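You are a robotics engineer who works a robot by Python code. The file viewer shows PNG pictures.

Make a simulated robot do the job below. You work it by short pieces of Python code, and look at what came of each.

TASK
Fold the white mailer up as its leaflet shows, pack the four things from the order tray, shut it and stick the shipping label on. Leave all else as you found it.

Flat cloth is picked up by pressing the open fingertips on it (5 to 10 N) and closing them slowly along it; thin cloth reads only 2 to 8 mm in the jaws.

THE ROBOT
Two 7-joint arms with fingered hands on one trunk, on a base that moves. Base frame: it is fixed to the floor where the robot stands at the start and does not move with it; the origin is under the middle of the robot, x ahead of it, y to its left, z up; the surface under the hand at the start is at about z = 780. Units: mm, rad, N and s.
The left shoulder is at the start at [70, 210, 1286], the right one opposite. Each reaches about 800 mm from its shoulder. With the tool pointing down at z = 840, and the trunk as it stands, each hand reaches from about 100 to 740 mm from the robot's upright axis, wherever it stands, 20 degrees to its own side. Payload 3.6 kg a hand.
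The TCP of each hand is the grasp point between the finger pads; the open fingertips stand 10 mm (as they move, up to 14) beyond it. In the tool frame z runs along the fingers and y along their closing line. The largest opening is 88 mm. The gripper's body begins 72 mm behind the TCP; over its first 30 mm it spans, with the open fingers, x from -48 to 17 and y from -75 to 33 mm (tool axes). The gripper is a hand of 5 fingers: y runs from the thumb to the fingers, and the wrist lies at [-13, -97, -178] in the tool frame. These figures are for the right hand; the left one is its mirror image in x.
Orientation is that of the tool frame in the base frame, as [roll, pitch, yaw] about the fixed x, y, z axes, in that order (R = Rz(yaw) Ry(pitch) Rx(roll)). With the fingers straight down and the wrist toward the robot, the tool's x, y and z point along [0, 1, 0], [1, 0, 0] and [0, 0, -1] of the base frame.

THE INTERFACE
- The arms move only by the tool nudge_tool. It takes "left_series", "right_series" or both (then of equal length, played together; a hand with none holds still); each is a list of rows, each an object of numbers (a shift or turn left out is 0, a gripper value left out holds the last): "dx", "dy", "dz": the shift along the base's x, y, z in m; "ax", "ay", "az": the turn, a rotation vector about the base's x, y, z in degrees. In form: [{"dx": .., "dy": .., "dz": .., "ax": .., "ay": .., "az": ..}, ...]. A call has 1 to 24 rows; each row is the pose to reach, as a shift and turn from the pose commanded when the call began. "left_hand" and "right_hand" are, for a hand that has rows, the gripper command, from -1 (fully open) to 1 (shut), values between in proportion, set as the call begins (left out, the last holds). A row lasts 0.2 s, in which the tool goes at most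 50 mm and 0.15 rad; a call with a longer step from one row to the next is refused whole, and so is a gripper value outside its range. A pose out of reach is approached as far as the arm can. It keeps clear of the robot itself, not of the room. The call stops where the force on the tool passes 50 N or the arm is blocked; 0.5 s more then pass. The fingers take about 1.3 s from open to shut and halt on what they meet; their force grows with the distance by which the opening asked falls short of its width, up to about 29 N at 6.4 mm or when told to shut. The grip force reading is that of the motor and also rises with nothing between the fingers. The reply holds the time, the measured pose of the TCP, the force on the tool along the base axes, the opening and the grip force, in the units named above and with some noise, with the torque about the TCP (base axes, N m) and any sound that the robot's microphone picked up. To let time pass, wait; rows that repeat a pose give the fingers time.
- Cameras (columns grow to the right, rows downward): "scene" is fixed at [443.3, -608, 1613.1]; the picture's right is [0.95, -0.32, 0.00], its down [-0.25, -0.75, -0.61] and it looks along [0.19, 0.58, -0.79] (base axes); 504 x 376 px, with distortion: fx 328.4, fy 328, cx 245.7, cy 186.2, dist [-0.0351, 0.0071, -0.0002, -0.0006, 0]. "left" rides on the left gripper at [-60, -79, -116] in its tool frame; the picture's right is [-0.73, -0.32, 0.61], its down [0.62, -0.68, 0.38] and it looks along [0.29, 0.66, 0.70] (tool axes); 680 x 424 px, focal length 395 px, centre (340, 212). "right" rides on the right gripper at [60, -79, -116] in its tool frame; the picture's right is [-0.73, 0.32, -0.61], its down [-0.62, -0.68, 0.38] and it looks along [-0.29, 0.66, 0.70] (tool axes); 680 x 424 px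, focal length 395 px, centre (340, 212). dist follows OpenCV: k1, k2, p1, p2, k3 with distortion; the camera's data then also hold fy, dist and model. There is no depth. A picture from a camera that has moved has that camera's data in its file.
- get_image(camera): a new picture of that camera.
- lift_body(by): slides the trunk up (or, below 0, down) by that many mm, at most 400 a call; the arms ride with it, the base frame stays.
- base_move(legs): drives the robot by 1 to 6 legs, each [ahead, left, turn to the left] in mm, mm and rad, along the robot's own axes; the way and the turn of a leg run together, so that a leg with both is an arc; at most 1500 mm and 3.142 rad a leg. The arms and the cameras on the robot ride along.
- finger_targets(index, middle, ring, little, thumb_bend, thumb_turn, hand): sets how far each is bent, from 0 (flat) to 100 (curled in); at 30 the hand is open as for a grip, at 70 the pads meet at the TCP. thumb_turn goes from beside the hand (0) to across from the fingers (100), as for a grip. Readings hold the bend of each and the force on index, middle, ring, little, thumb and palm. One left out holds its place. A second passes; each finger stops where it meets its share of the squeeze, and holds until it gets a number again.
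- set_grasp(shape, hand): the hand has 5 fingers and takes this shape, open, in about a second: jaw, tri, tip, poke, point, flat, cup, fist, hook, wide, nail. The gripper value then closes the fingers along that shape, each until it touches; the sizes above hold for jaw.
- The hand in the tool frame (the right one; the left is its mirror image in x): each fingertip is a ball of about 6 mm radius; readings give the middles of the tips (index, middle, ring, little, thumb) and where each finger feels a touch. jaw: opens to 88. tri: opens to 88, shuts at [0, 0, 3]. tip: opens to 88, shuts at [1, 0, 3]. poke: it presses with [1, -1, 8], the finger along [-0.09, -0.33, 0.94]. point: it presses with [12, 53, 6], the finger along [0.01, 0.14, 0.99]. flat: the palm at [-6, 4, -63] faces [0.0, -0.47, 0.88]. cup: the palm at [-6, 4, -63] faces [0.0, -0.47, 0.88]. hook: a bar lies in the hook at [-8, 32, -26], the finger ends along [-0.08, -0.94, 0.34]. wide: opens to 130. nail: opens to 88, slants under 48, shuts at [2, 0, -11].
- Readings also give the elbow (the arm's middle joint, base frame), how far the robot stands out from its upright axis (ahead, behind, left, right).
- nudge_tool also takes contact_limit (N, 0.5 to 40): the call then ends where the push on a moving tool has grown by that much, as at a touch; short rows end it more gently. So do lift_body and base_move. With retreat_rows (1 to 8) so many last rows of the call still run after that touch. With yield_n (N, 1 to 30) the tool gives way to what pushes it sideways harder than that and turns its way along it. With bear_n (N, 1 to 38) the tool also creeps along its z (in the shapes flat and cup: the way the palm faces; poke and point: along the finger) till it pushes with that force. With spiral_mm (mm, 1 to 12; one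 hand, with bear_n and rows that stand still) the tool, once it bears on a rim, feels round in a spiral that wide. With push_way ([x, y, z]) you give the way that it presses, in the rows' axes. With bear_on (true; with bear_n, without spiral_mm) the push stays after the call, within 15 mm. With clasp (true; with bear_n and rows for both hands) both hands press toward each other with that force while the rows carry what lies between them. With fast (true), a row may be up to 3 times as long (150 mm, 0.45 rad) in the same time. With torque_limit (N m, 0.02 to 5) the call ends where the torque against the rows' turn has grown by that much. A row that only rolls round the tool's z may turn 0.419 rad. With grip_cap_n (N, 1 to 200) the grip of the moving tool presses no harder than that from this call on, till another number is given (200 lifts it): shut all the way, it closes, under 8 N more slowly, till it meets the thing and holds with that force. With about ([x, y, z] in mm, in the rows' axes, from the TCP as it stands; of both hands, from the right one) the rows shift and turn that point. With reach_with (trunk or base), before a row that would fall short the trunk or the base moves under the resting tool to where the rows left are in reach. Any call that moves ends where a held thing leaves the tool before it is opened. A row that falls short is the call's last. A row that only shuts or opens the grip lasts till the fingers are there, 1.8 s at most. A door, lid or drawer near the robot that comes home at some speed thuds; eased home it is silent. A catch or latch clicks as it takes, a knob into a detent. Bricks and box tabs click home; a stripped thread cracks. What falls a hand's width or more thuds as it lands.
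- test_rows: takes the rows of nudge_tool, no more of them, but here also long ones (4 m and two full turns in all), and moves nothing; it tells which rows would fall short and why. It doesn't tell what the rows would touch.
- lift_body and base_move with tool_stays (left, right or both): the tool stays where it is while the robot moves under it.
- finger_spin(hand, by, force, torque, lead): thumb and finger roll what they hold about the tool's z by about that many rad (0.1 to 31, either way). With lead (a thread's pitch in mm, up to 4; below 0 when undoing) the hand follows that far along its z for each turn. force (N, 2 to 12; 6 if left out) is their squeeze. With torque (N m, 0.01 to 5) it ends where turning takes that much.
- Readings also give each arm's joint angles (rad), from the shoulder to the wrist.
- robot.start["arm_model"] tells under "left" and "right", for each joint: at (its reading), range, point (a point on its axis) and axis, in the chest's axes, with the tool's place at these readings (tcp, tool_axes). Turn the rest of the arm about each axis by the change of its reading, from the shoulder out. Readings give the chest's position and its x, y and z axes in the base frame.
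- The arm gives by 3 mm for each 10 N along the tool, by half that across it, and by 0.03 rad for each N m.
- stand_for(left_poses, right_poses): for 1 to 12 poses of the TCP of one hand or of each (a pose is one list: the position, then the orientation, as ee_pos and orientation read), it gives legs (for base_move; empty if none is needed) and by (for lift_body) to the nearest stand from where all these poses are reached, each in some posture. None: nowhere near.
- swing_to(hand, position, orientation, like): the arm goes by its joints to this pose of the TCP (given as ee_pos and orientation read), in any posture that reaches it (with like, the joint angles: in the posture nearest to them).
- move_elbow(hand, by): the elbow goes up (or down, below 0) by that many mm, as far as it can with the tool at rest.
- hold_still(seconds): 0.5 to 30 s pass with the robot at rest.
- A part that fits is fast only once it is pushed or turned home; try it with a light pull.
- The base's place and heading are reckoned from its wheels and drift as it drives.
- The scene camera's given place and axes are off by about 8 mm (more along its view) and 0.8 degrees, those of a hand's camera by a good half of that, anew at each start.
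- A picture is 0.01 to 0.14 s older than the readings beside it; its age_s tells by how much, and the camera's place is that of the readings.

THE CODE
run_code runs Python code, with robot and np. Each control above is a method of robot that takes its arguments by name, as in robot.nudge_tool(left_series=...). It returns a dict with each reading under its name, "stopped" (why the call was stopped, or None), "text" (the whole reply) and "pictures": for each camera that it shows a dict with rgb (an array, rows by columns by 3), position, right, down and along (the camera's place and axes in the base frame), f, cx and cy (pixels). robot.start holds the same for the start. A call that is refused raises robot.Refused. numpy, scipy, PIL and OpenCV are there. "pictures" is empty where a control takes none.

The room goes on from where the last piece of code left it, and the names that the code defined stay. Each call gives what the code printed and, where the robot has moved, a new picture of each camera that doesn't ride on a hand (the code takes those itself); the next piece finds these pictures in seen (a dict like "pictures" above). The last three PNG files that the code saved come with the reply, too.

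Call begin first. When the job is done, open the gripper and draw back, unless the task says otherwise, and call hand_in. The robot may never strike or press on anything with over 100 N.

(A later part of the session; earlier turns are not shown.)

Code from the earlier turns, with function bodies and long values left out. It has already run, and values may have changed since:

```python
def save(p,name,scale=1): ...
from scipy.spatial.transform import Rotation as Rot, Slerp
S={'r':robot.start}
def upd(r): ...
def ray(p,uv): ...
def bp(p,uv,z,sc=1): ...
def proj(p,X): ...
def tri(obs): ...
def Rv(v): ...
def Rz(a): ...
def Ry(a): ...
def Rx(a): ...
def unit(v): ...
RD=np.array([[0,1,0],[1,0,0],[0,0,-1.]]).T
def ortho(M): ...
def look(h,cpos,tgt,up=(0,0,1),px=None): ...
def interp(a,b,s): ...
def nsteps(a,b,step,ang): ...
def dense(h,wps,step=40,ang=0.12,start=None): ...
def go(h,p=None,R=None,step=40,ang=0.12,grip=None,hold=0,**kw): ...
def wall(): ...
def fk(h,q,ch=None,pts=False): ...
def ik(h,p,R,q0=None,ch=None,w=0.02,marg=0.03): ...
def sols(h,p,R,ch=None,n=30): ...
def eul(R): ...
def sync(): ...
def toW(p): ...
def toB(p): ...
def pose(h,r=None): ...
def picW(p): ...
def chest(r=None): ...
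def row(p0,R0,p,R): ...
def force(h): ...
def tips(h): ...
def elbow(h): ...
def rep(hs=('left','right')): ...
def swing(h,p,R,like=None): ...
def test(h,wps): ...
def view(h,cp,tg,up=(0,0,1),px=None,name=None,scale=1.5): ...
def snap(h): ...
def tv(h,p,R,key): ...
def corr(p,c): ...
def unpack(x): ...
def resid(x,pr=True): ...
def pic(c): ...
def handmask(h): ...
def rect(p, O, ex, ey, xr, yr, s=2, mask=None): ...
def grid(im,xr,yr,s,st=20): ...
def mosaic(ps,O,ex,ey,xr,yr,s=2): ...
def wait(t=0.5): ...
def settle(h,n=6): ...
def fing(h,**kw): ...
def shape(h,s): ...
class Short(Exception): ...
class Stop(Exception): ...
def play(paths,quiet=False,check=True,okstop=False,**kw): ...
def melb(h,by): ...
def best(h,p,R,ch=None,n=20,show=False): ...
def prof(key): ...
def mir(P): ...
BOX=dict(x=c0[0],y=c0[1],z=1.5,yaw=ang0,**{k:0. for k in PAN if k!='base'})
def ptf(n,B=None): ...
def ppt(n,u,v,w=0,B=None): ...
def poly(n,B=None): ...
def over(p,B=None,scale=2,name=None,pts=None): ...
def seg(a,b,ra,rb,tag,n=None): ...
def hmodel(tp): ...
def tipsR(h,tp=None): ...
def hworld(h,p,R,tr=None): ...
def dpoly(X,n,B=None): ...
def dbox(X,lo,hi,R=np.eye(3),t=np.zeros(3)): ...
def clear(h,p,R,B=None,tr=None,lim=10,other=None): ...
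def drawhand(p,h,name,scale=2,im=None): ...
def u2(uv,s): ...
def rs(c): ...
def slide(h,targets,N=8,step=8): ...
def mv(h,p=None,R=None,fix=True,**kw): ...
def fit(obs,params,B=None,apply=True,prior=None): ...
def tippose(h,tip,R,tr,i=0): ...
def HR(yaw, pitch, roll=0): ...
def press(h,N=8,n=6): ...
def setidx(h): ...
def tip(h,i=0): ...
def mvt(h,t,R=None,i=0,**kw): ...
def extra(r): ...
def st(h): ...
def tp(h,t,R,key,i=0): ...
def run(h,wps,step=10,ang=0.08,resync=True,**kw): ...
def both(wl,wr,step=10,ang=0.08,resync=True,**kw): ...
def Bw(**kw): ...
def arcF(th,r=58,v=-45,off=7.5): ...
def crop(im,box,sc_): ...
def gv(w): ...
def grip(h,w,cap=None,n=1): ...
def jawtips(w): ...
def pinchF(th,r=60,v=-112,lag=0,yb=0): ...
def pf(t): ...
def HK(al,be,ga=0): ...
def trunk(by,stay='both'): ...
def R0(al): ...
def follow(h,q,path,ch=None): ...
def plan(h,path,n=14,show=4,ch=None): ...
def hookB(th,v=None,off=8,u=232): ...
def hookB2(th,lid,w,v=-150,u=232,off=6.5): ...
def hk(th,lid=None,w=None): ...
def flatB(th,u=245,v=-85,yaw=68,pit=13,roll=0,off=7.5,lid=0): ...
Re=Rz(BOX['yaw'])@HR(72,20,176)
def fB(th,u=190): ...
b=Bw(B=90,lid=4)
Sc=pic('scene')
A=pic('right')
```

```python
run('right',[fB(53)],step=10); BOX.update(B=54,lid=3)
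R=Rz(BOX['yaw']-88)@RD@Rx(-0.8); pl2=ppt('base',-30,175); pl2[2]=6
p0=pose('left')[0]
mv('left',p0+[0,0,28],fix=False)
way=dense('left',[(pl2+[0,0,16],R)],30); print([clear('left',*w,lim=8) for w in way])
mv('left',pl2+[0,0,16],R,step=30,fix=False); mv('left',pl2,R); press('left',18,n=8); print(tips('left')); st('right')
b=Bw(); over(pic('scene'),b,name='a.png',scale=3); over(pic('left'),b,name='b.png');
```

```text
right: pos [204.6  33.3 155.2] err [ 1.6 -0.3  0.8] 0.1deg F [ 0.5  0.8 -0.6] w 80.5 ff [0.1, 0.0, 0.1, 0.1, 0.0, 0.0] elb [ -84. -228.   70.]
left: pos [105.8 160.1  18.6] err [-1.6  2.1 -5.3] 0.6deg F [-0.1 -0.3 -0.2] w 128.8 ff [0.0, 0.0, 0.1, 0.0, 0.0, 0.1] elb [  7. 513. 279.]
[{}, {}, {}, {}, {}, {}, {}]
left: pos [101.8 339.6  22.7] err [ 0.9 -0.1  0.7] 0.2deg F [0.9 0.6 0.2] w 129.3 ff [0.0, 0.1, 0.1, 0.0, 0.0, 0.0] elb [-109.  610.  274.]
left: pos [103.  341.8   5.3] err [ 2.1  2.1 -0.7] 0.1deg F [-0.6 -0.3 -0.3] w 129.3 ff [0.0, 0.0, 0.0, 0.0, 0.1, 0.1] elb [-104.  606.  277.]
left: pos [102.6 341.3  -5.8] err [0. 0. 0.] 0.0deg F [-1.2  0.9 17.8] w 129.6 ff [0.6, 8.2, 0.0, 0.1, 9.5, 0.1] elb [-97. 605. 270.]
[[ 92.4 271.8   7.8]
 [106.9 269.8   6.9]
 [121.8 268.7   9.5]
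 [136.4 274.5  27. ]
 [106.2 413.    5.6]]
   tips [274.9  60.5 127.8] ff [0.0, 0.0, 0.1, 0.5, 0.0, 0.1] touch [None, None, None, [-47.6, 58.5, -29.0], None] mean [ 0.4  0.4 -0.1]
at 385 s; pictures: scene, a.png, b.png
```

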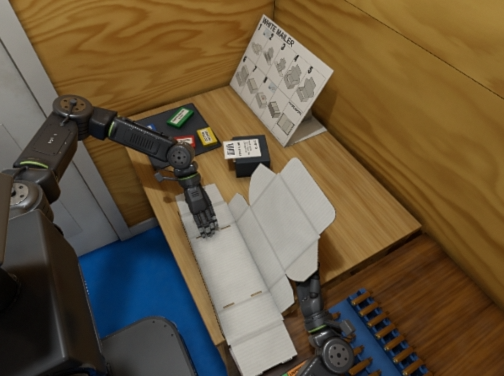

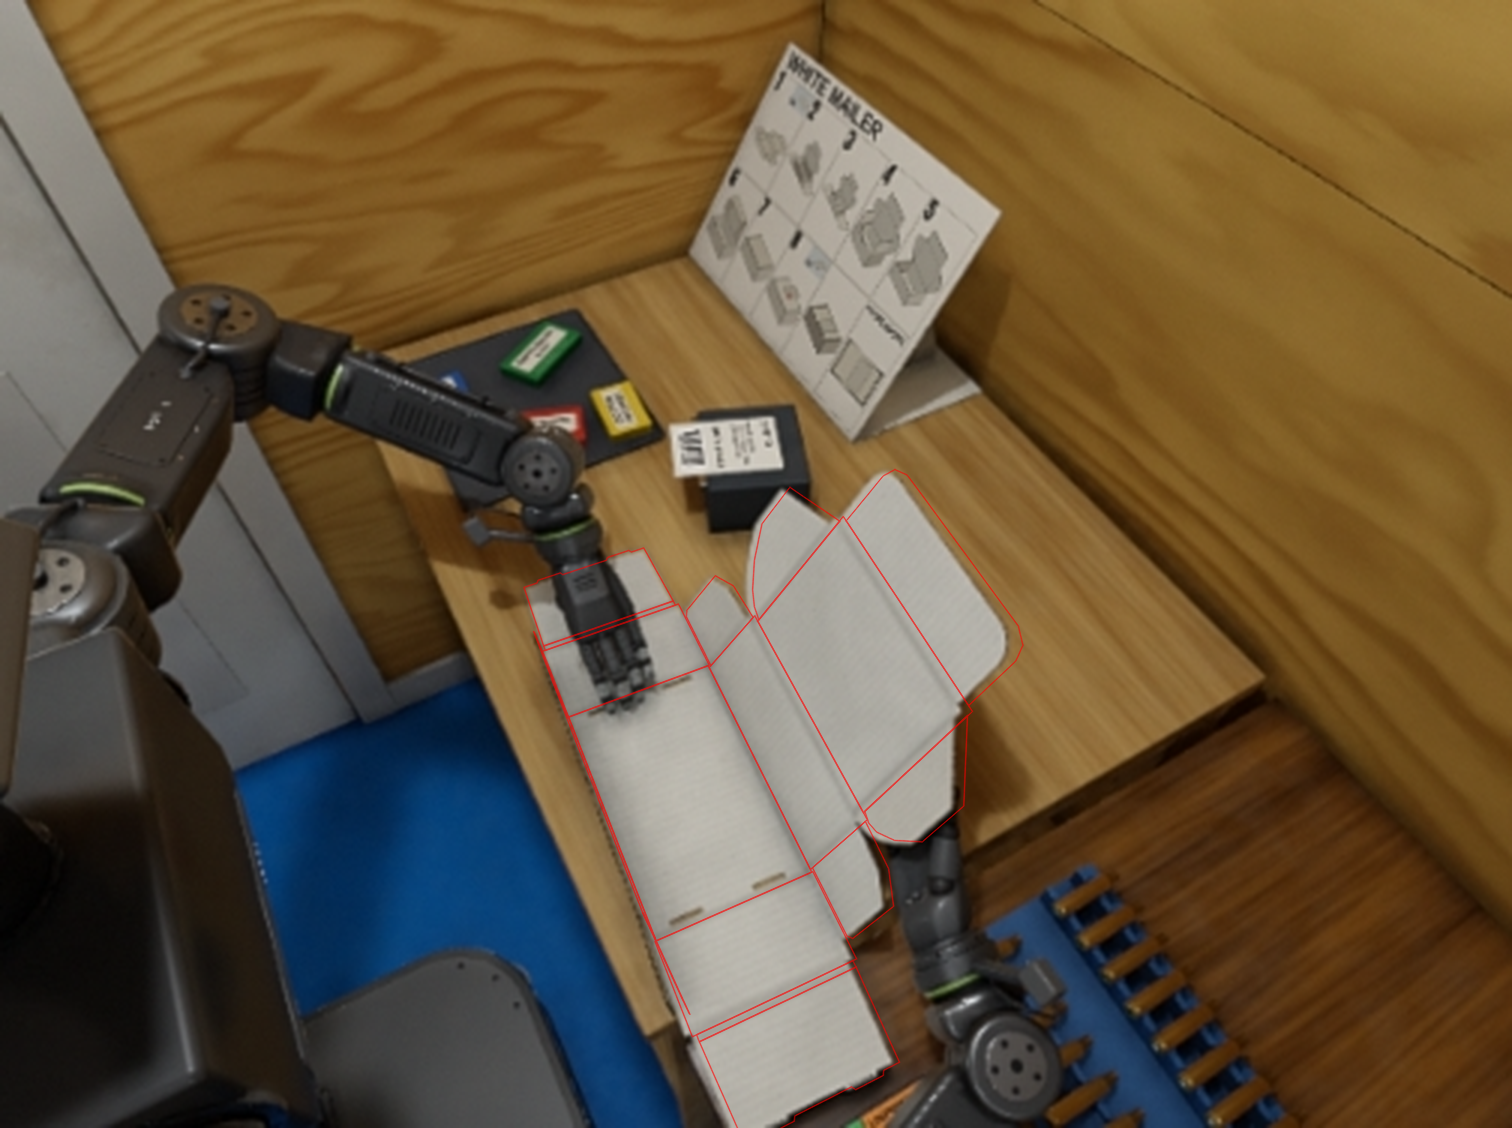

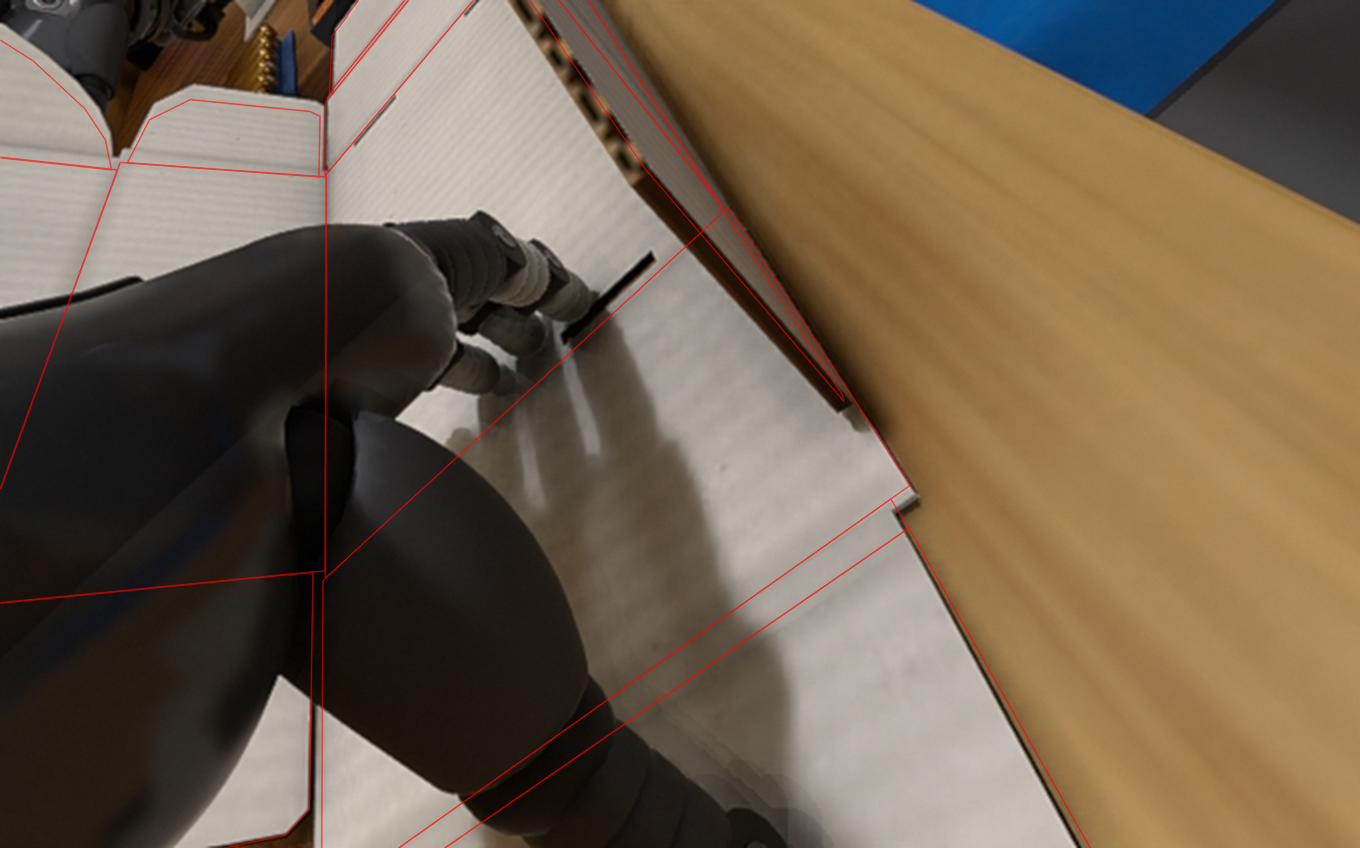

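```python
def fB(th,u=198):
    return flatB(th,u=np.interp(th,[15,70],[258,u]),v=-70,yaw=np.interp(th,[20,90],[72,90]),pit=np.interp(th,[5,25,90],[20,10,6]),roll=178,lid=np.interp(th,[5,15,70],[2,10,4]),off=np.interp(th,[45,60],[8,12]))
for th in (100,125): 
    w=fB(th); print(th,clear('right',*w,B=Bw(B=th,lid=4),lim=25),(w[0]+w[1]@[-13,-97,-178]).round())
run('right',[fB(t) for t in range(60,106,5)],step=10); wait(); st('right'); rep(['left'])
b=Bw(B=105,lid=4); over(pic('scene'),b,name='a.png',scale=3); over(pic('left'),b,name='b.png');
```

```text
100 {'B': ('littleT', 4.8), 'lid': ('littleT', -1.5), 'eBR': ('little2', 8.6), 'wR': ('little2', -1.0)} [ 136. -156.  124.]
125 {'B': ('littleT', 4.8), 'lid': ('littleT', -1.5), 'eBR': ('little2', 8.6), 'wR': ('little2', -1.0)} [  86. -152.  103.]
right: pos [ 80.   44.7 114.9] err [-1.   1.7 -0.6] 0.4deg F [ 1.8 -0.   0.4] w 80.5 ff [0.0, 0.0, 0.0, 0.7, 0.6, 0.0] elb [-143. -259.   63.]
   tips [147.1  81.6 144.8] ff [0.1, 0.0, 0.1, 0.9, 0.5, 0.1] touch [None, None, None, [-46.5, 60.2, -29.4], [35.4, 44.9, -33.6]] mean [ 0.8 -0.7  0.8]
left: pos [101.4 338.3  -4.6] err [-1.1 -2.9  1.2] 0.3deg F [-0.3 -0.  18.8] w 129.3 ff [0.1, 10.1, 0.0, 0.1, 8.6, 0.1] elb [-101.  606.  268.]
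at 390 s; pictures: scene, a.png, b.png
```

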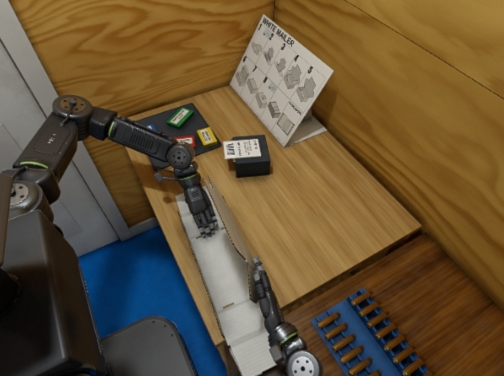

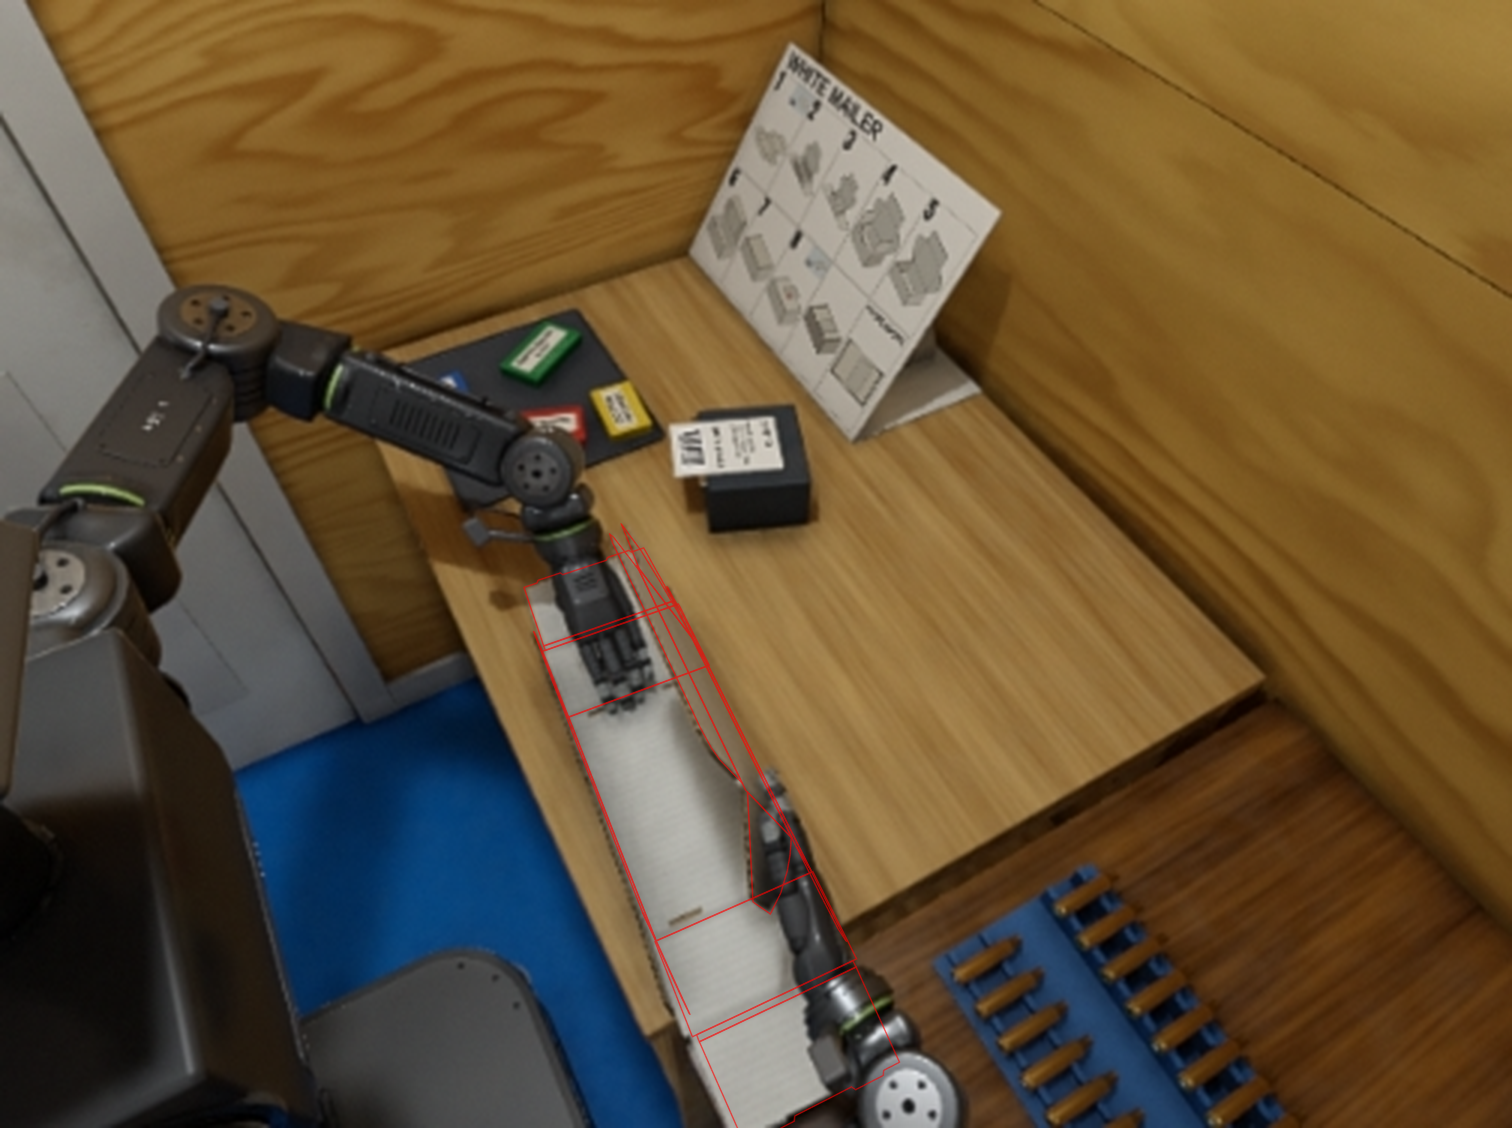

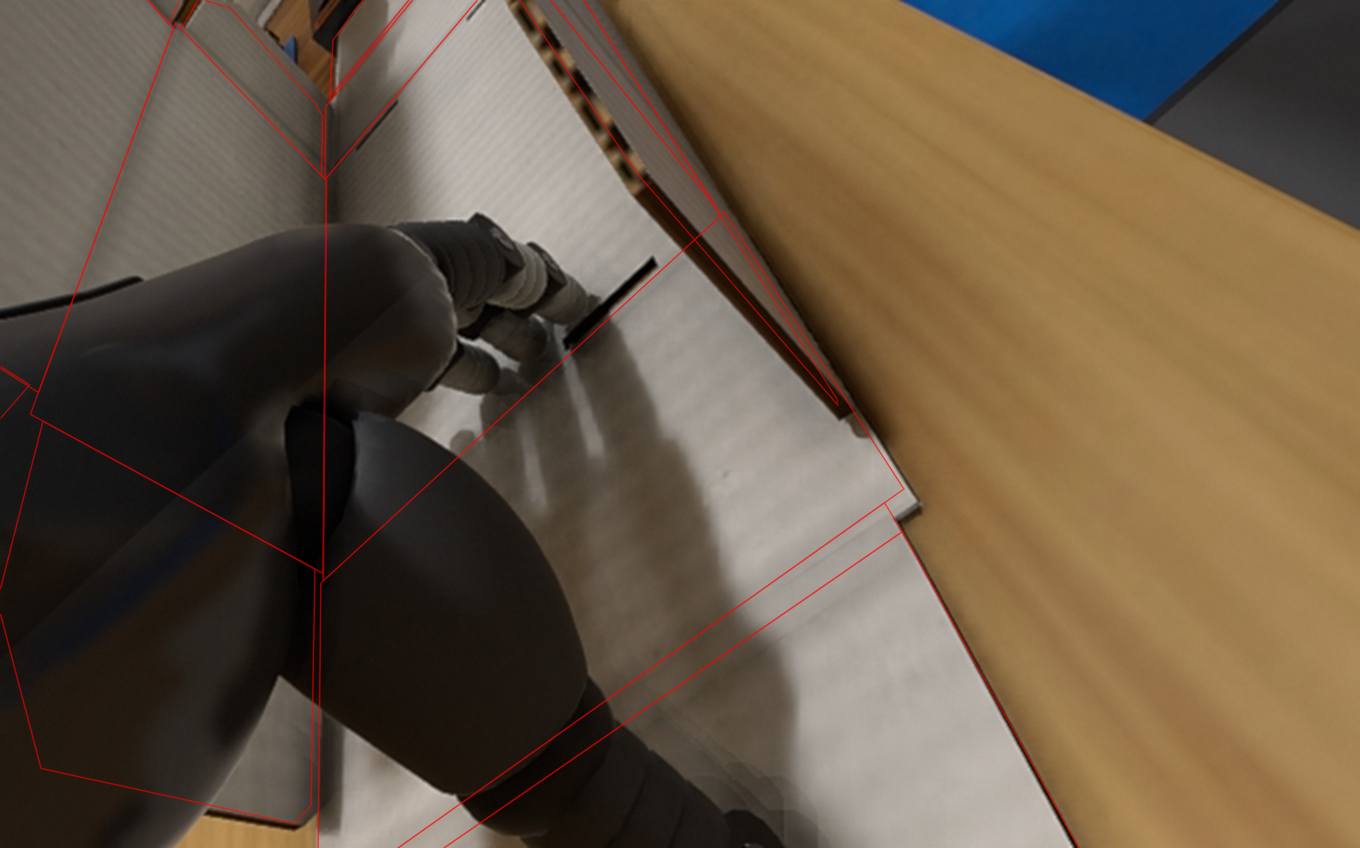

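```python
run('right',[fB(t) for t in (110,115,120,126)],step=8,contact_limit=6); wait(1.5); st('right'); rep(['left'])
b=Bw(B=126,lid=4); L1_=over(pic('left'),b,name='a.png')
run('right',[fB(t) for t in range(120,69,-5)],step=10); wait(1.5); st('right')
b=Bw(B=88,lid=3); Sc=pic('scene'); Lp=pic('left'); over(Sc,b,name='b.png',scale=3); over(Lp,b,name='c.png');
```

```text
right: pos [47.2 45.8 74. ] err [ 0.5 -0.2  0.1] 0.4deg F [0.8 0.3 0.7] w 80.5 ff [0.1, 0.1, 0.0, 1.3, 0.4, 0.0] elb [-184. -262.   55.]
   tips [ 99.3  83.8 124.6] ff [0.0, 0.1, 0.0, 1.7, 0.1, 0.0] touch [None, None, None, [-46.0, 59.9, -27.9], None] mean [1.3 0.5 1.2]
left: pos [101.5 338.3  -4.6] err [-1.1 -3.   1.2] 0.3deg F [-0.2 -1.9 18.9] w 129.4 ff [0.0, 11.0, 0.0, 0.0, 7.5, 0.0] elb [-98. 606. 272.]
right: pos [159.1  36.5 144.7] err [-1.3 -0.5 -0.7] 0.2deg F [-0.6 -0.8  0.2] w 80.5 ff [0.0, 0.0, 0.0, 0.1, 0.0, 0.0] elb [ -95. -241.   76.]
   tips [233.4  70.3 136.2] ff [0.0, 0.1, 0.0, 0.1, 0.0, 0.1] touch None mean [-0.3  0.   0.1]
at 401 s; pictures: scene, a.png, b.png, c.png
```

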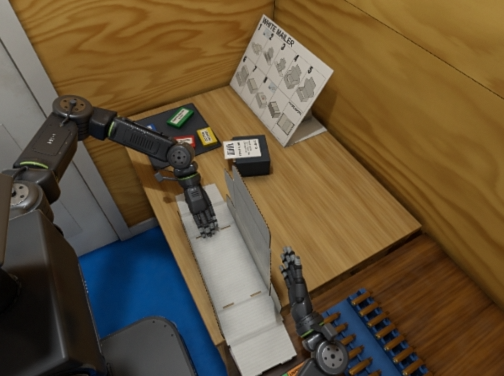

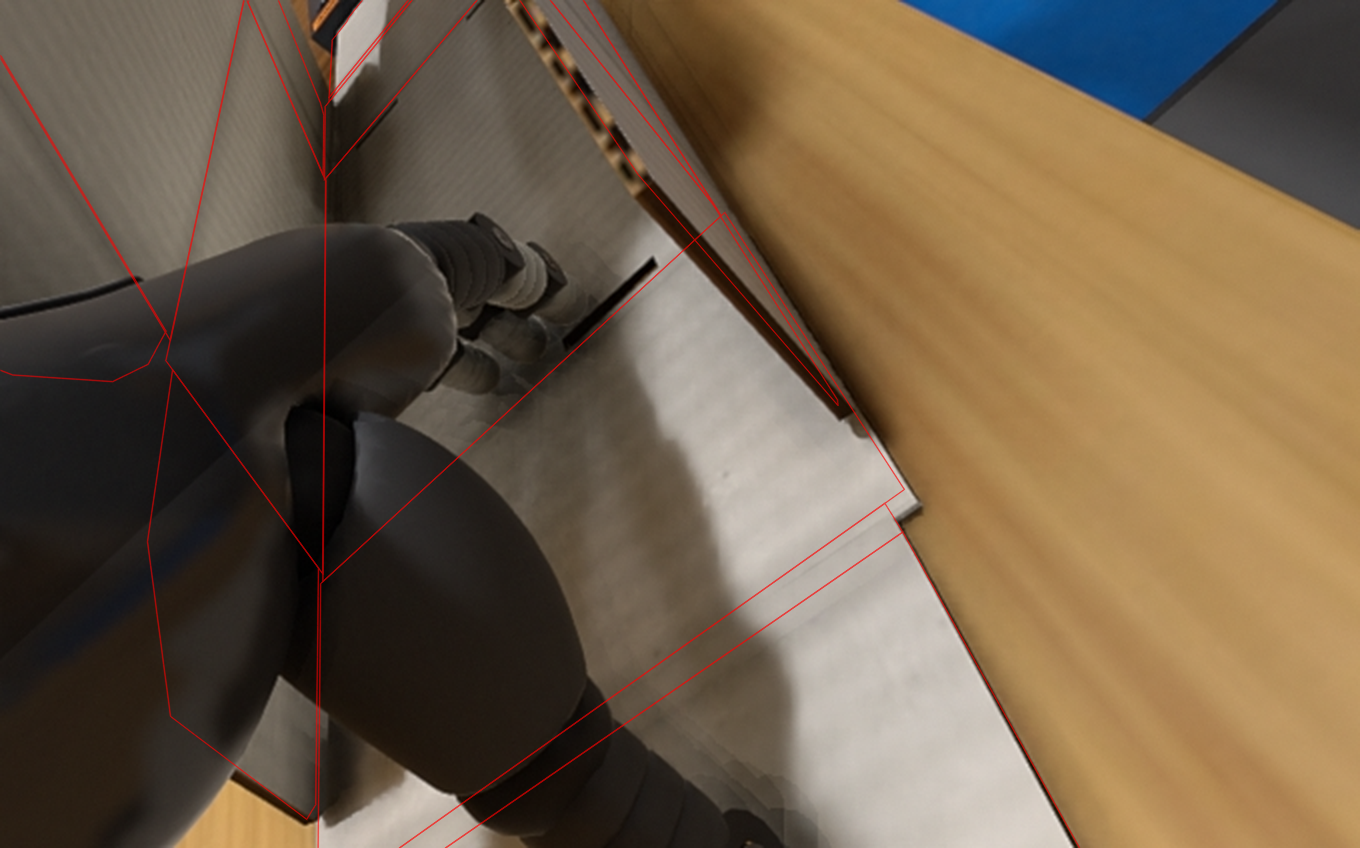

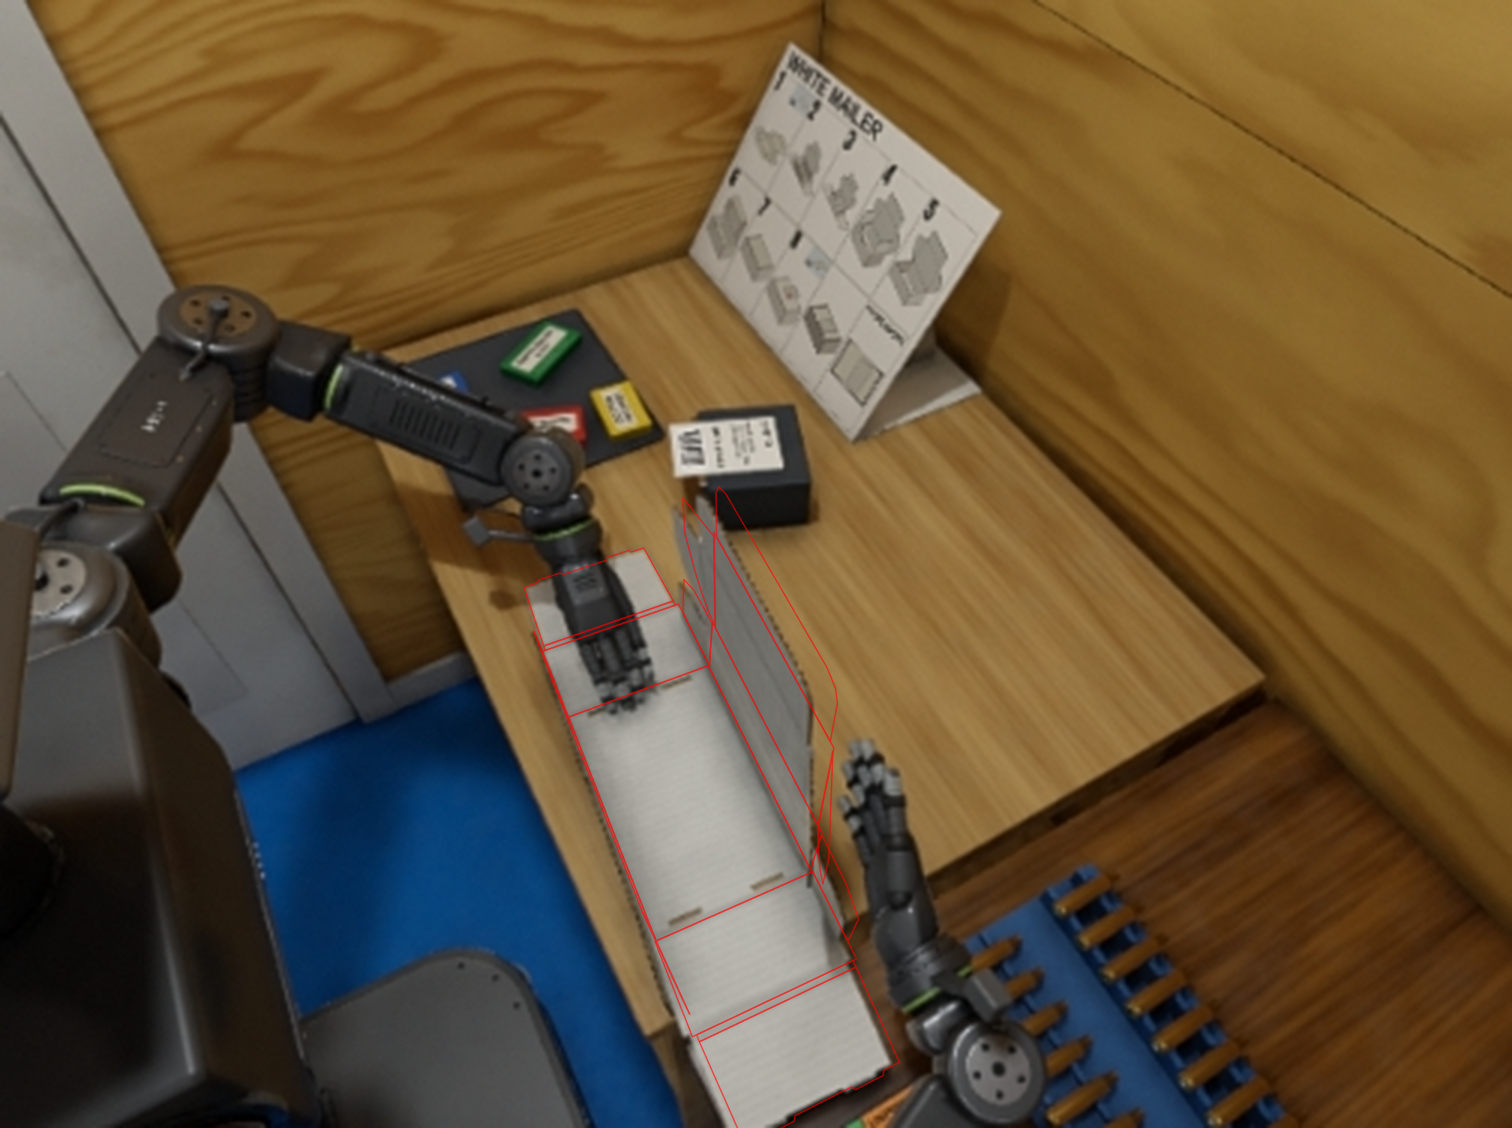

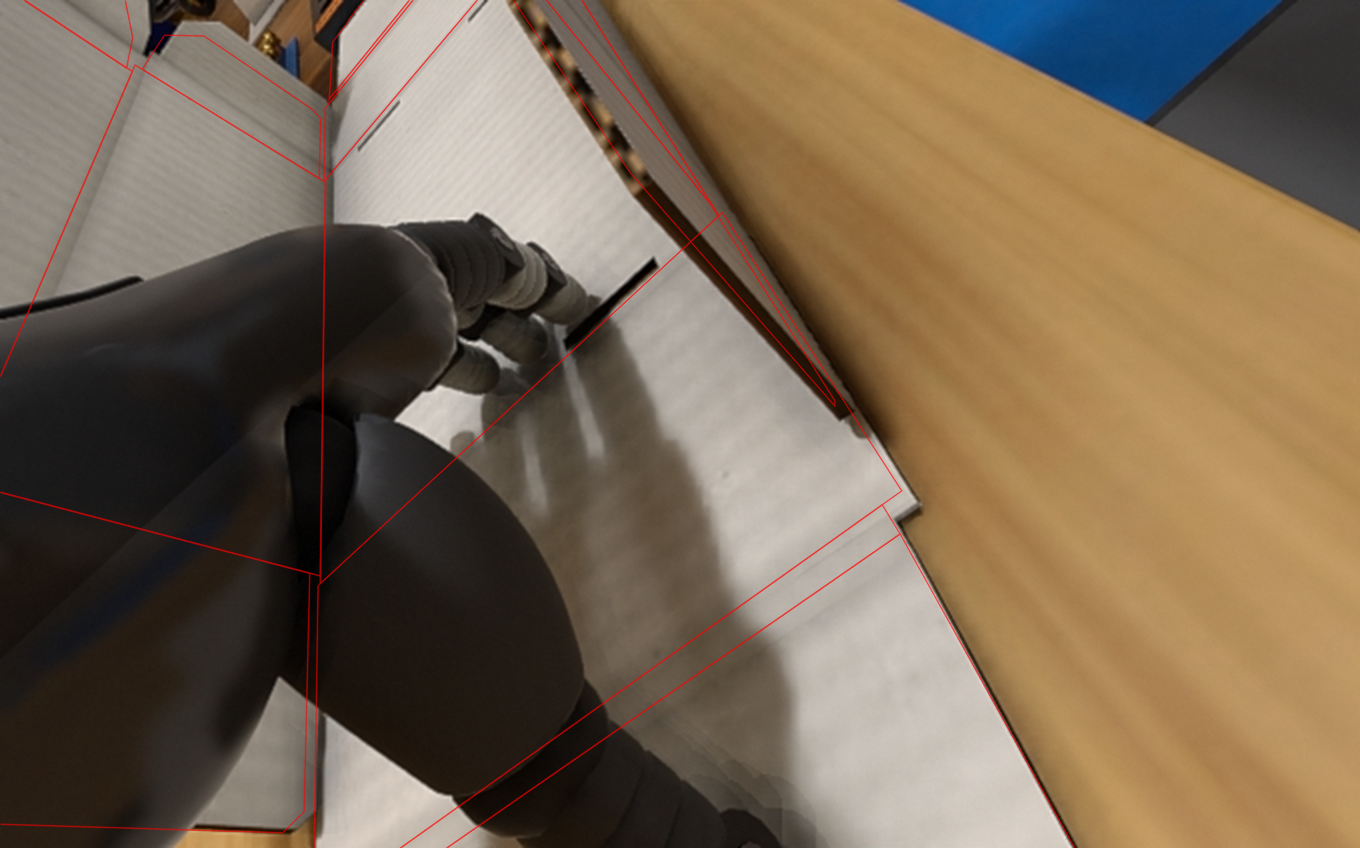

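```python
BOX.update(B=92,lid=3)
p,R=pose('right'); mv('right',p+[0,-110,40],fix=False)
shape('right','jaw')
Rv1=Rz(50)@Ry(-25)@RD; pv=np.array([20,-90,190.])
m,Q=follow('right',np.array(S['r']['right_joint angles']),dense('right',[(pv,Rv1)],60,0.25)); print(m,np.round(Q[-1],2))
print([clear('right',*w,lim=20) for w in dense('right',[(pv,Rv1)],60,0.4)])
test('right',[(pv,Rv1)])
```

```text
right: pos [160.3 -72.5 186.1] err [1.3 1.  1.3] 0.0deg F [0.3 0.1 0.1] w 80.5 ff [0.1, 0.1, 0.1, 0.0, 0.0, 0.0] elb [-105. -292.  116.]
-1 [-0.1  0.9  0.6  2.5  1.7 -1.2 -0.2]
[{}, {}, {}, {}, {}]
right hand would fall short: row 1 (row 1: joint 4 at its end (1 is at the shoulder); short by 9.0 mm and 0.122 rad; the last pose is in reach with the trunk moved by -100.0 mm; with reach_with the robot looks for a place from which the rows are in reach)
at 405 s; pictures: scene
```

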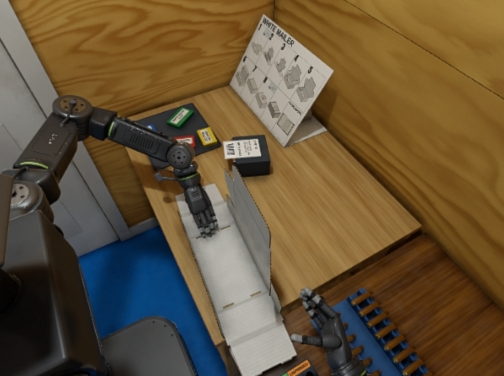

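```python
mv('left',pose('left')[0]+[0,0,25],fix=False); mv('left',pose('left')[0]+[0,40,60],fix=False)
trunk(190)
m,Q=follow('right',np.array(S['r']['right_joint angles']),dense('right',[(pv,Rv1)],60,0.25)); print(m,np.round(Q[-1],2))
mv('right',pv,Rv1); print(S['r']['right_joint angles'])
A=pic('right'); Lp=pic('left'); Sc=pic('scene'); over(A,name='a.png'); over(Lp,name='b.png');
```

```text
left: pos [101.4 339.6  12.8] err [-0.2  1.2 -7.6] 0.6deg F [-0.4  0.1  1.1] w 127.0 ff [0.0, 0.1, 0.0, 0.0, 0.0, 0.0] elb [-106.  607.  273.]
left: pos [103.2 378.4  74.9] err [ 1.8 -1.2  2.1] 0.1deg F [ 0.4  1.1 -0.1] w 129.7 ff [0.0, 0.0, 0.1, 0.0, 0.0, 0.0] elb [-132.  623.  292.]
right hand out of reach, approached as far as the arm can: row 1 None [-312.7  124.4  373.3]
left: pos [103.  378.5  74.5] err [0. 0. 0.] 0.0deg F [ 0.1  0.6 -0.5] w 129.7 ff [0.0, 0.0, 0.0, 0.1, 0.0, 0.1] elb [-121.  617.  348.]
right: pos [161.1 -73.4 184.7] err [0. 0. 0.] 0.0deg F [-0.9  0.1  0.5] w 83.0 ff [0.0, 0.1, 0.0, 0.1, 0.0, 0.1] elb [ -94. -303.  213.]
-1 [ 1.   1.8 -1.4  2.5  2.2 -0.3 -0.9]
Traceback (most recent call last):
  File "code81", line 5, in <module>
    mv('right',pv,Rv1); print(S['r']['right_joint angles'])
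    ~~^^^^^^^^^^^^^^^^
  File "code33", line 4, in mv
    r=play({h:dense(h,[(p,R)],kw.pop('step',40),kw.pop('ang',0.12))},**kw)
  File "code23", line 15, in play
    if 'fall short' in t: raise Short(t.split('\nleft fingertips')[0].split('\nright fingertips')[0])
                          ^^^^^^^^^^^^^^^^^^^^^^^^^^^^^^^^^^^^^^^^^^^^^^^^^^^^^^^^^^^^^^^^^^^^^^^^^^^
Short: right hand would fall short: row 16 (row 16: joint 4 at its end (1 is at the shoulder); short by 6.0 mm and 0.07 rad; the last pose is in reach with the trunk moved by 50.0 mm; with reach_with the robot looks for a place from which the rows are in reach)
at 408 s; pictures: scene
```

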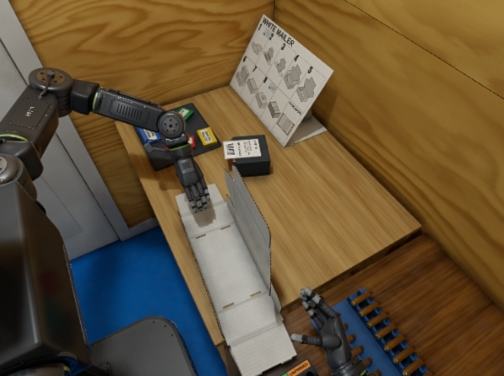

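```python
mv('right',[90,-100,170],Rv1,fix=False); print(S['r']['right_joint angles'])
trunk(110)
mv('right',pv,Rv1); print(S['r']['right_joint angles'])
A=pic('right'); Lp=pic('left'); Sc=pic('scene'); over(A,name='a.png'); over(Lp,name='b.png');
```

```text
right: pos [ 88.3 -99.7 171.6] err [-1.7  0.3  1.6] 0.1deg F [ 0.4 -0.4 -0.3] w 83.0 ff [0.1, 0.0, 0.1, 0.0, 0.1, 0.0] elb [-235. -391.  386.]
[0.386, 1.656, -0.745, 2.321, 2.028, -0.222, -0.707]
 None [-312.4  124.5  483. ]
left: pos [102.6 378.4  73.7] err [0. 0. 0.] 0.0deg F [0.1 0.2 0.7] w 129.7 ff [0.0, 0.0, 0.0, 0.1, 0.1, 0.1] elb [-92. 594. 416.]
right: pos [ 88.1 -99.8 170.3] err [0. 0. 0.] 0.0deg F [-0.2  0.6 -0.9] w 83.0 ff [0.0, 0.0, 0.0, 0.0, 0.1, 0.0] elb [-216. -389.  424.]
right: pos [ 18.7 -92.3 191.8] err [-1.3 -2.3  1.8] 0.2deg F [-0.5 -1.1  0.4] w 83.0 ff [0.0, 0.0, 0.0, 0.1, 0.1, 0.0] elb [-337. -354.  357.]
[-0.778, 1.044, 0.265, 2.368, 1.538, -0.496, -0.74]
at 417 s; pictures: scene, a.png, b.png
```

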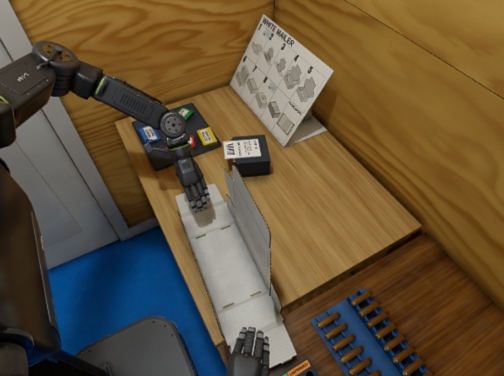

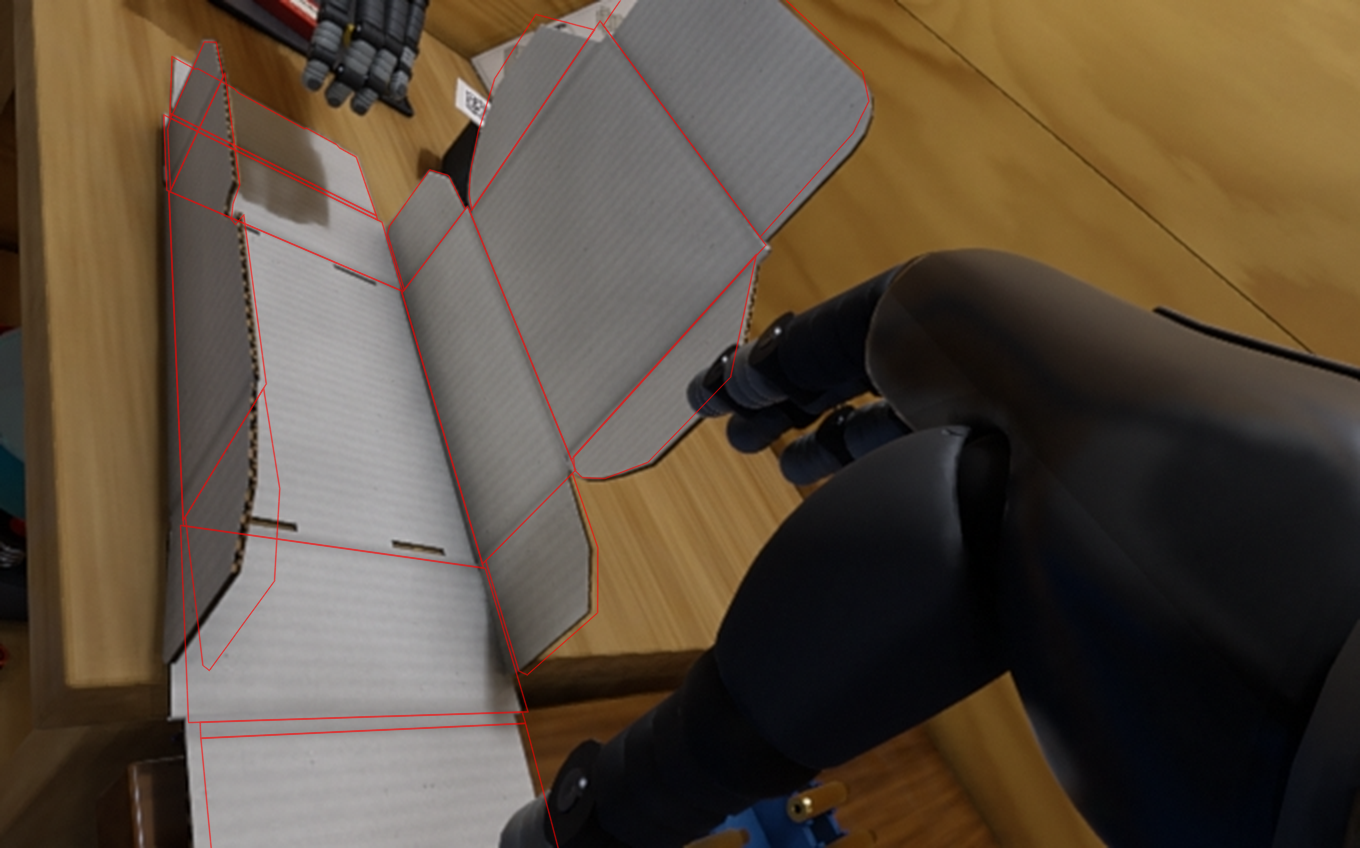

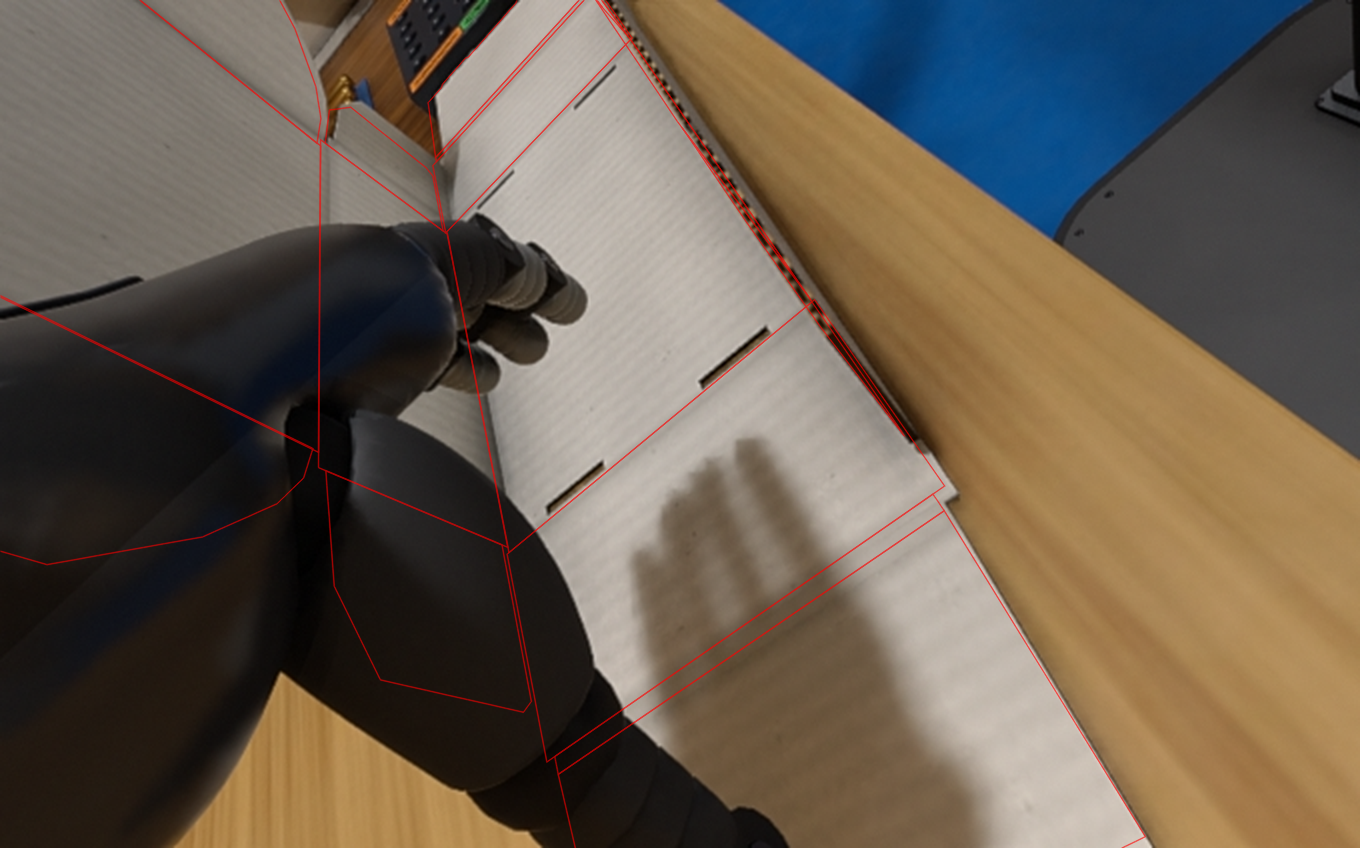

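```python
fit([(A,2,[('base',37.7,-106.7,(418,548)),('base',37.7,106.7,(355,274)),('eFR',-78,-177.5,(167,660)),('eFR',-130.8,-177.5,(238,572)),('eBR',131.5,-177.5,(590,610)),('lid',289.5,-103.5,(769,248)),('lid',289.5,103.5,(603,38)),('wL',259.5,171,(541,26)),('SR',-72.5,-192,(170,718)),('eBL',131.5,177.5,(430,171)),('eFL',-130.8,177.5,(208,42)),('F',-149,-11,(241,216)),('wR',182,-151,(654,465)),('B',150,-110,(571,474))]),
     (Lp,2,[('base',37.7,106.7,(575,488)),('base',-37.7,106.7,(734,357)),('base',-37.7,-106.7,(595,87)),('SL',-72.5,192,(959,495))])],['x','y','yaw','F','B','lid','eFR','eBR','wR'])
```

```text
{'x': 112.0, 'y': 164.9, 'yaw': -5.8, 'F': 87.5, 'B': 89.5, 'lid': 3.3, 'eFR': -3.3, 'eBR': 1.0, 'wR': -6.4} res [ 1.3  1.2  1.5  1.1  0.2  1.   6.2  3.6  1.7  0.8  1.   3.1 14.8  3.4  1.   1.   1.1  3.5]
at 417 s; pictures: none, as the robot has not moved
```

```python
BOX['wR']=25
fit([(A,2,[('base',37.7,-106.7,(418,548)),('base',37.7,106.7,(355,274)),('eFR',-78,-177.5,(167,660)),('eFR',-130.8,-177.5,(238,572)),('eBR',131.5,-177.5,(590,610)),('lid',289.5,-103.5,(769,248)),('lid',289.5,103.5,(603,38)),('wL',259.5,171,(541,26)),('SR',-72.5,-192,(170,718)),('eBL',131.5,177.5,(430,171)),('eFL',-130.8,177.5,(208,42)),('F',-149,-11,(241,216)),('wR',211.5,-171,(654,465)),('B',150,-110,(571,474))]),
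     (Lp,2,[('base',37.7,106.7,(575,488)),('base',-37.7,106.7,(734,357)),('base',-37.7,-106.7,(595,87)),('SL',-72.5,192,(959,495))])],['x','y','yaw','F','B','lid','eFR','eBR','wR'])
over(A,name='a.png');
def forkW(w,tw=0):
    b=Bw(wR=w); R_,t_=ptf('wR',b)
    I=R_@np.array([260,-112,-7.2])+t_; T=R_@np.array([242,-160,7.4])+t_
    y=unit(I-T); z=-R_[:,0]; z=unit(z-y*(z@y)); R=np.stack([np.cross(y,z),y,z],1)
    d=np.linalg.norm(I-T); R=Rot.from_rotvec(z*np.radians(tw)).as_matrix()@R
    c=(I+T)/2; return c-R@np.array([2.5,0,2.5]),R,d
for w in (28,10,-10,-25):
    p,R,d=forkW(w); print(w,d,p.round(),clear('right',p,R,B=Bw(wR=w),tr=jawtips(d-12.5),lim=10))
for tw_ in (-25,25): p,R,d=forkW(28,tw_); print(tw_,clear('right',p,R,B=Bw(wR=28),tr=jawtips(d-12.5),lim=15))
```

```text
{'x': 112.0, 'y': 164.5, 'yaw': -5.8, 'F': 87.4, 'B': 89.2, 'lid': 4.1, 'eFR': -3.2, 'eBR': 1.3, 'wR': 25.1} res [1.1 1.  1.9 0.8 0.2 0.9 6.3 3.6 1.5 0.7 0.8 2.9 1.4 3.1 1.3 1.3 1.1 4.1]
28 53.30253277284297 [150.  25. 183.] {'lid': ('index2', 2.2), 'tuck': ('index1', 7.5), 'wR': ('index2', -3.2)}
10 53.30253277284294 [160.  22. 183.] {'lid': ('index2', 2.2), 'tuck': ('index1', 7.5), 'wR': ('index2', -3.2)}
-10 53.302532772843 [172.  21. 184.] {'lid': ('index2', 2.2), 'tuck': ('index1', 7.0), 'wR': ('index2', -3.2)}
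-25 53.302532772843 [181.  23. 185.] {'lid': ('index2', 2.3), 'tuck': ('index1', 6.4), 'wR': ('index2', -3.2)}
-25 {'lid': ('middle2', -5.4), 'tuck': ('middle1', -2.0), 'wR': ('thumb2', -4.3)}
25 {'lid': ('indexT', 12.6), 'wR': ('indexT', 8.0)}
at 417 s; pictures: a.png
```

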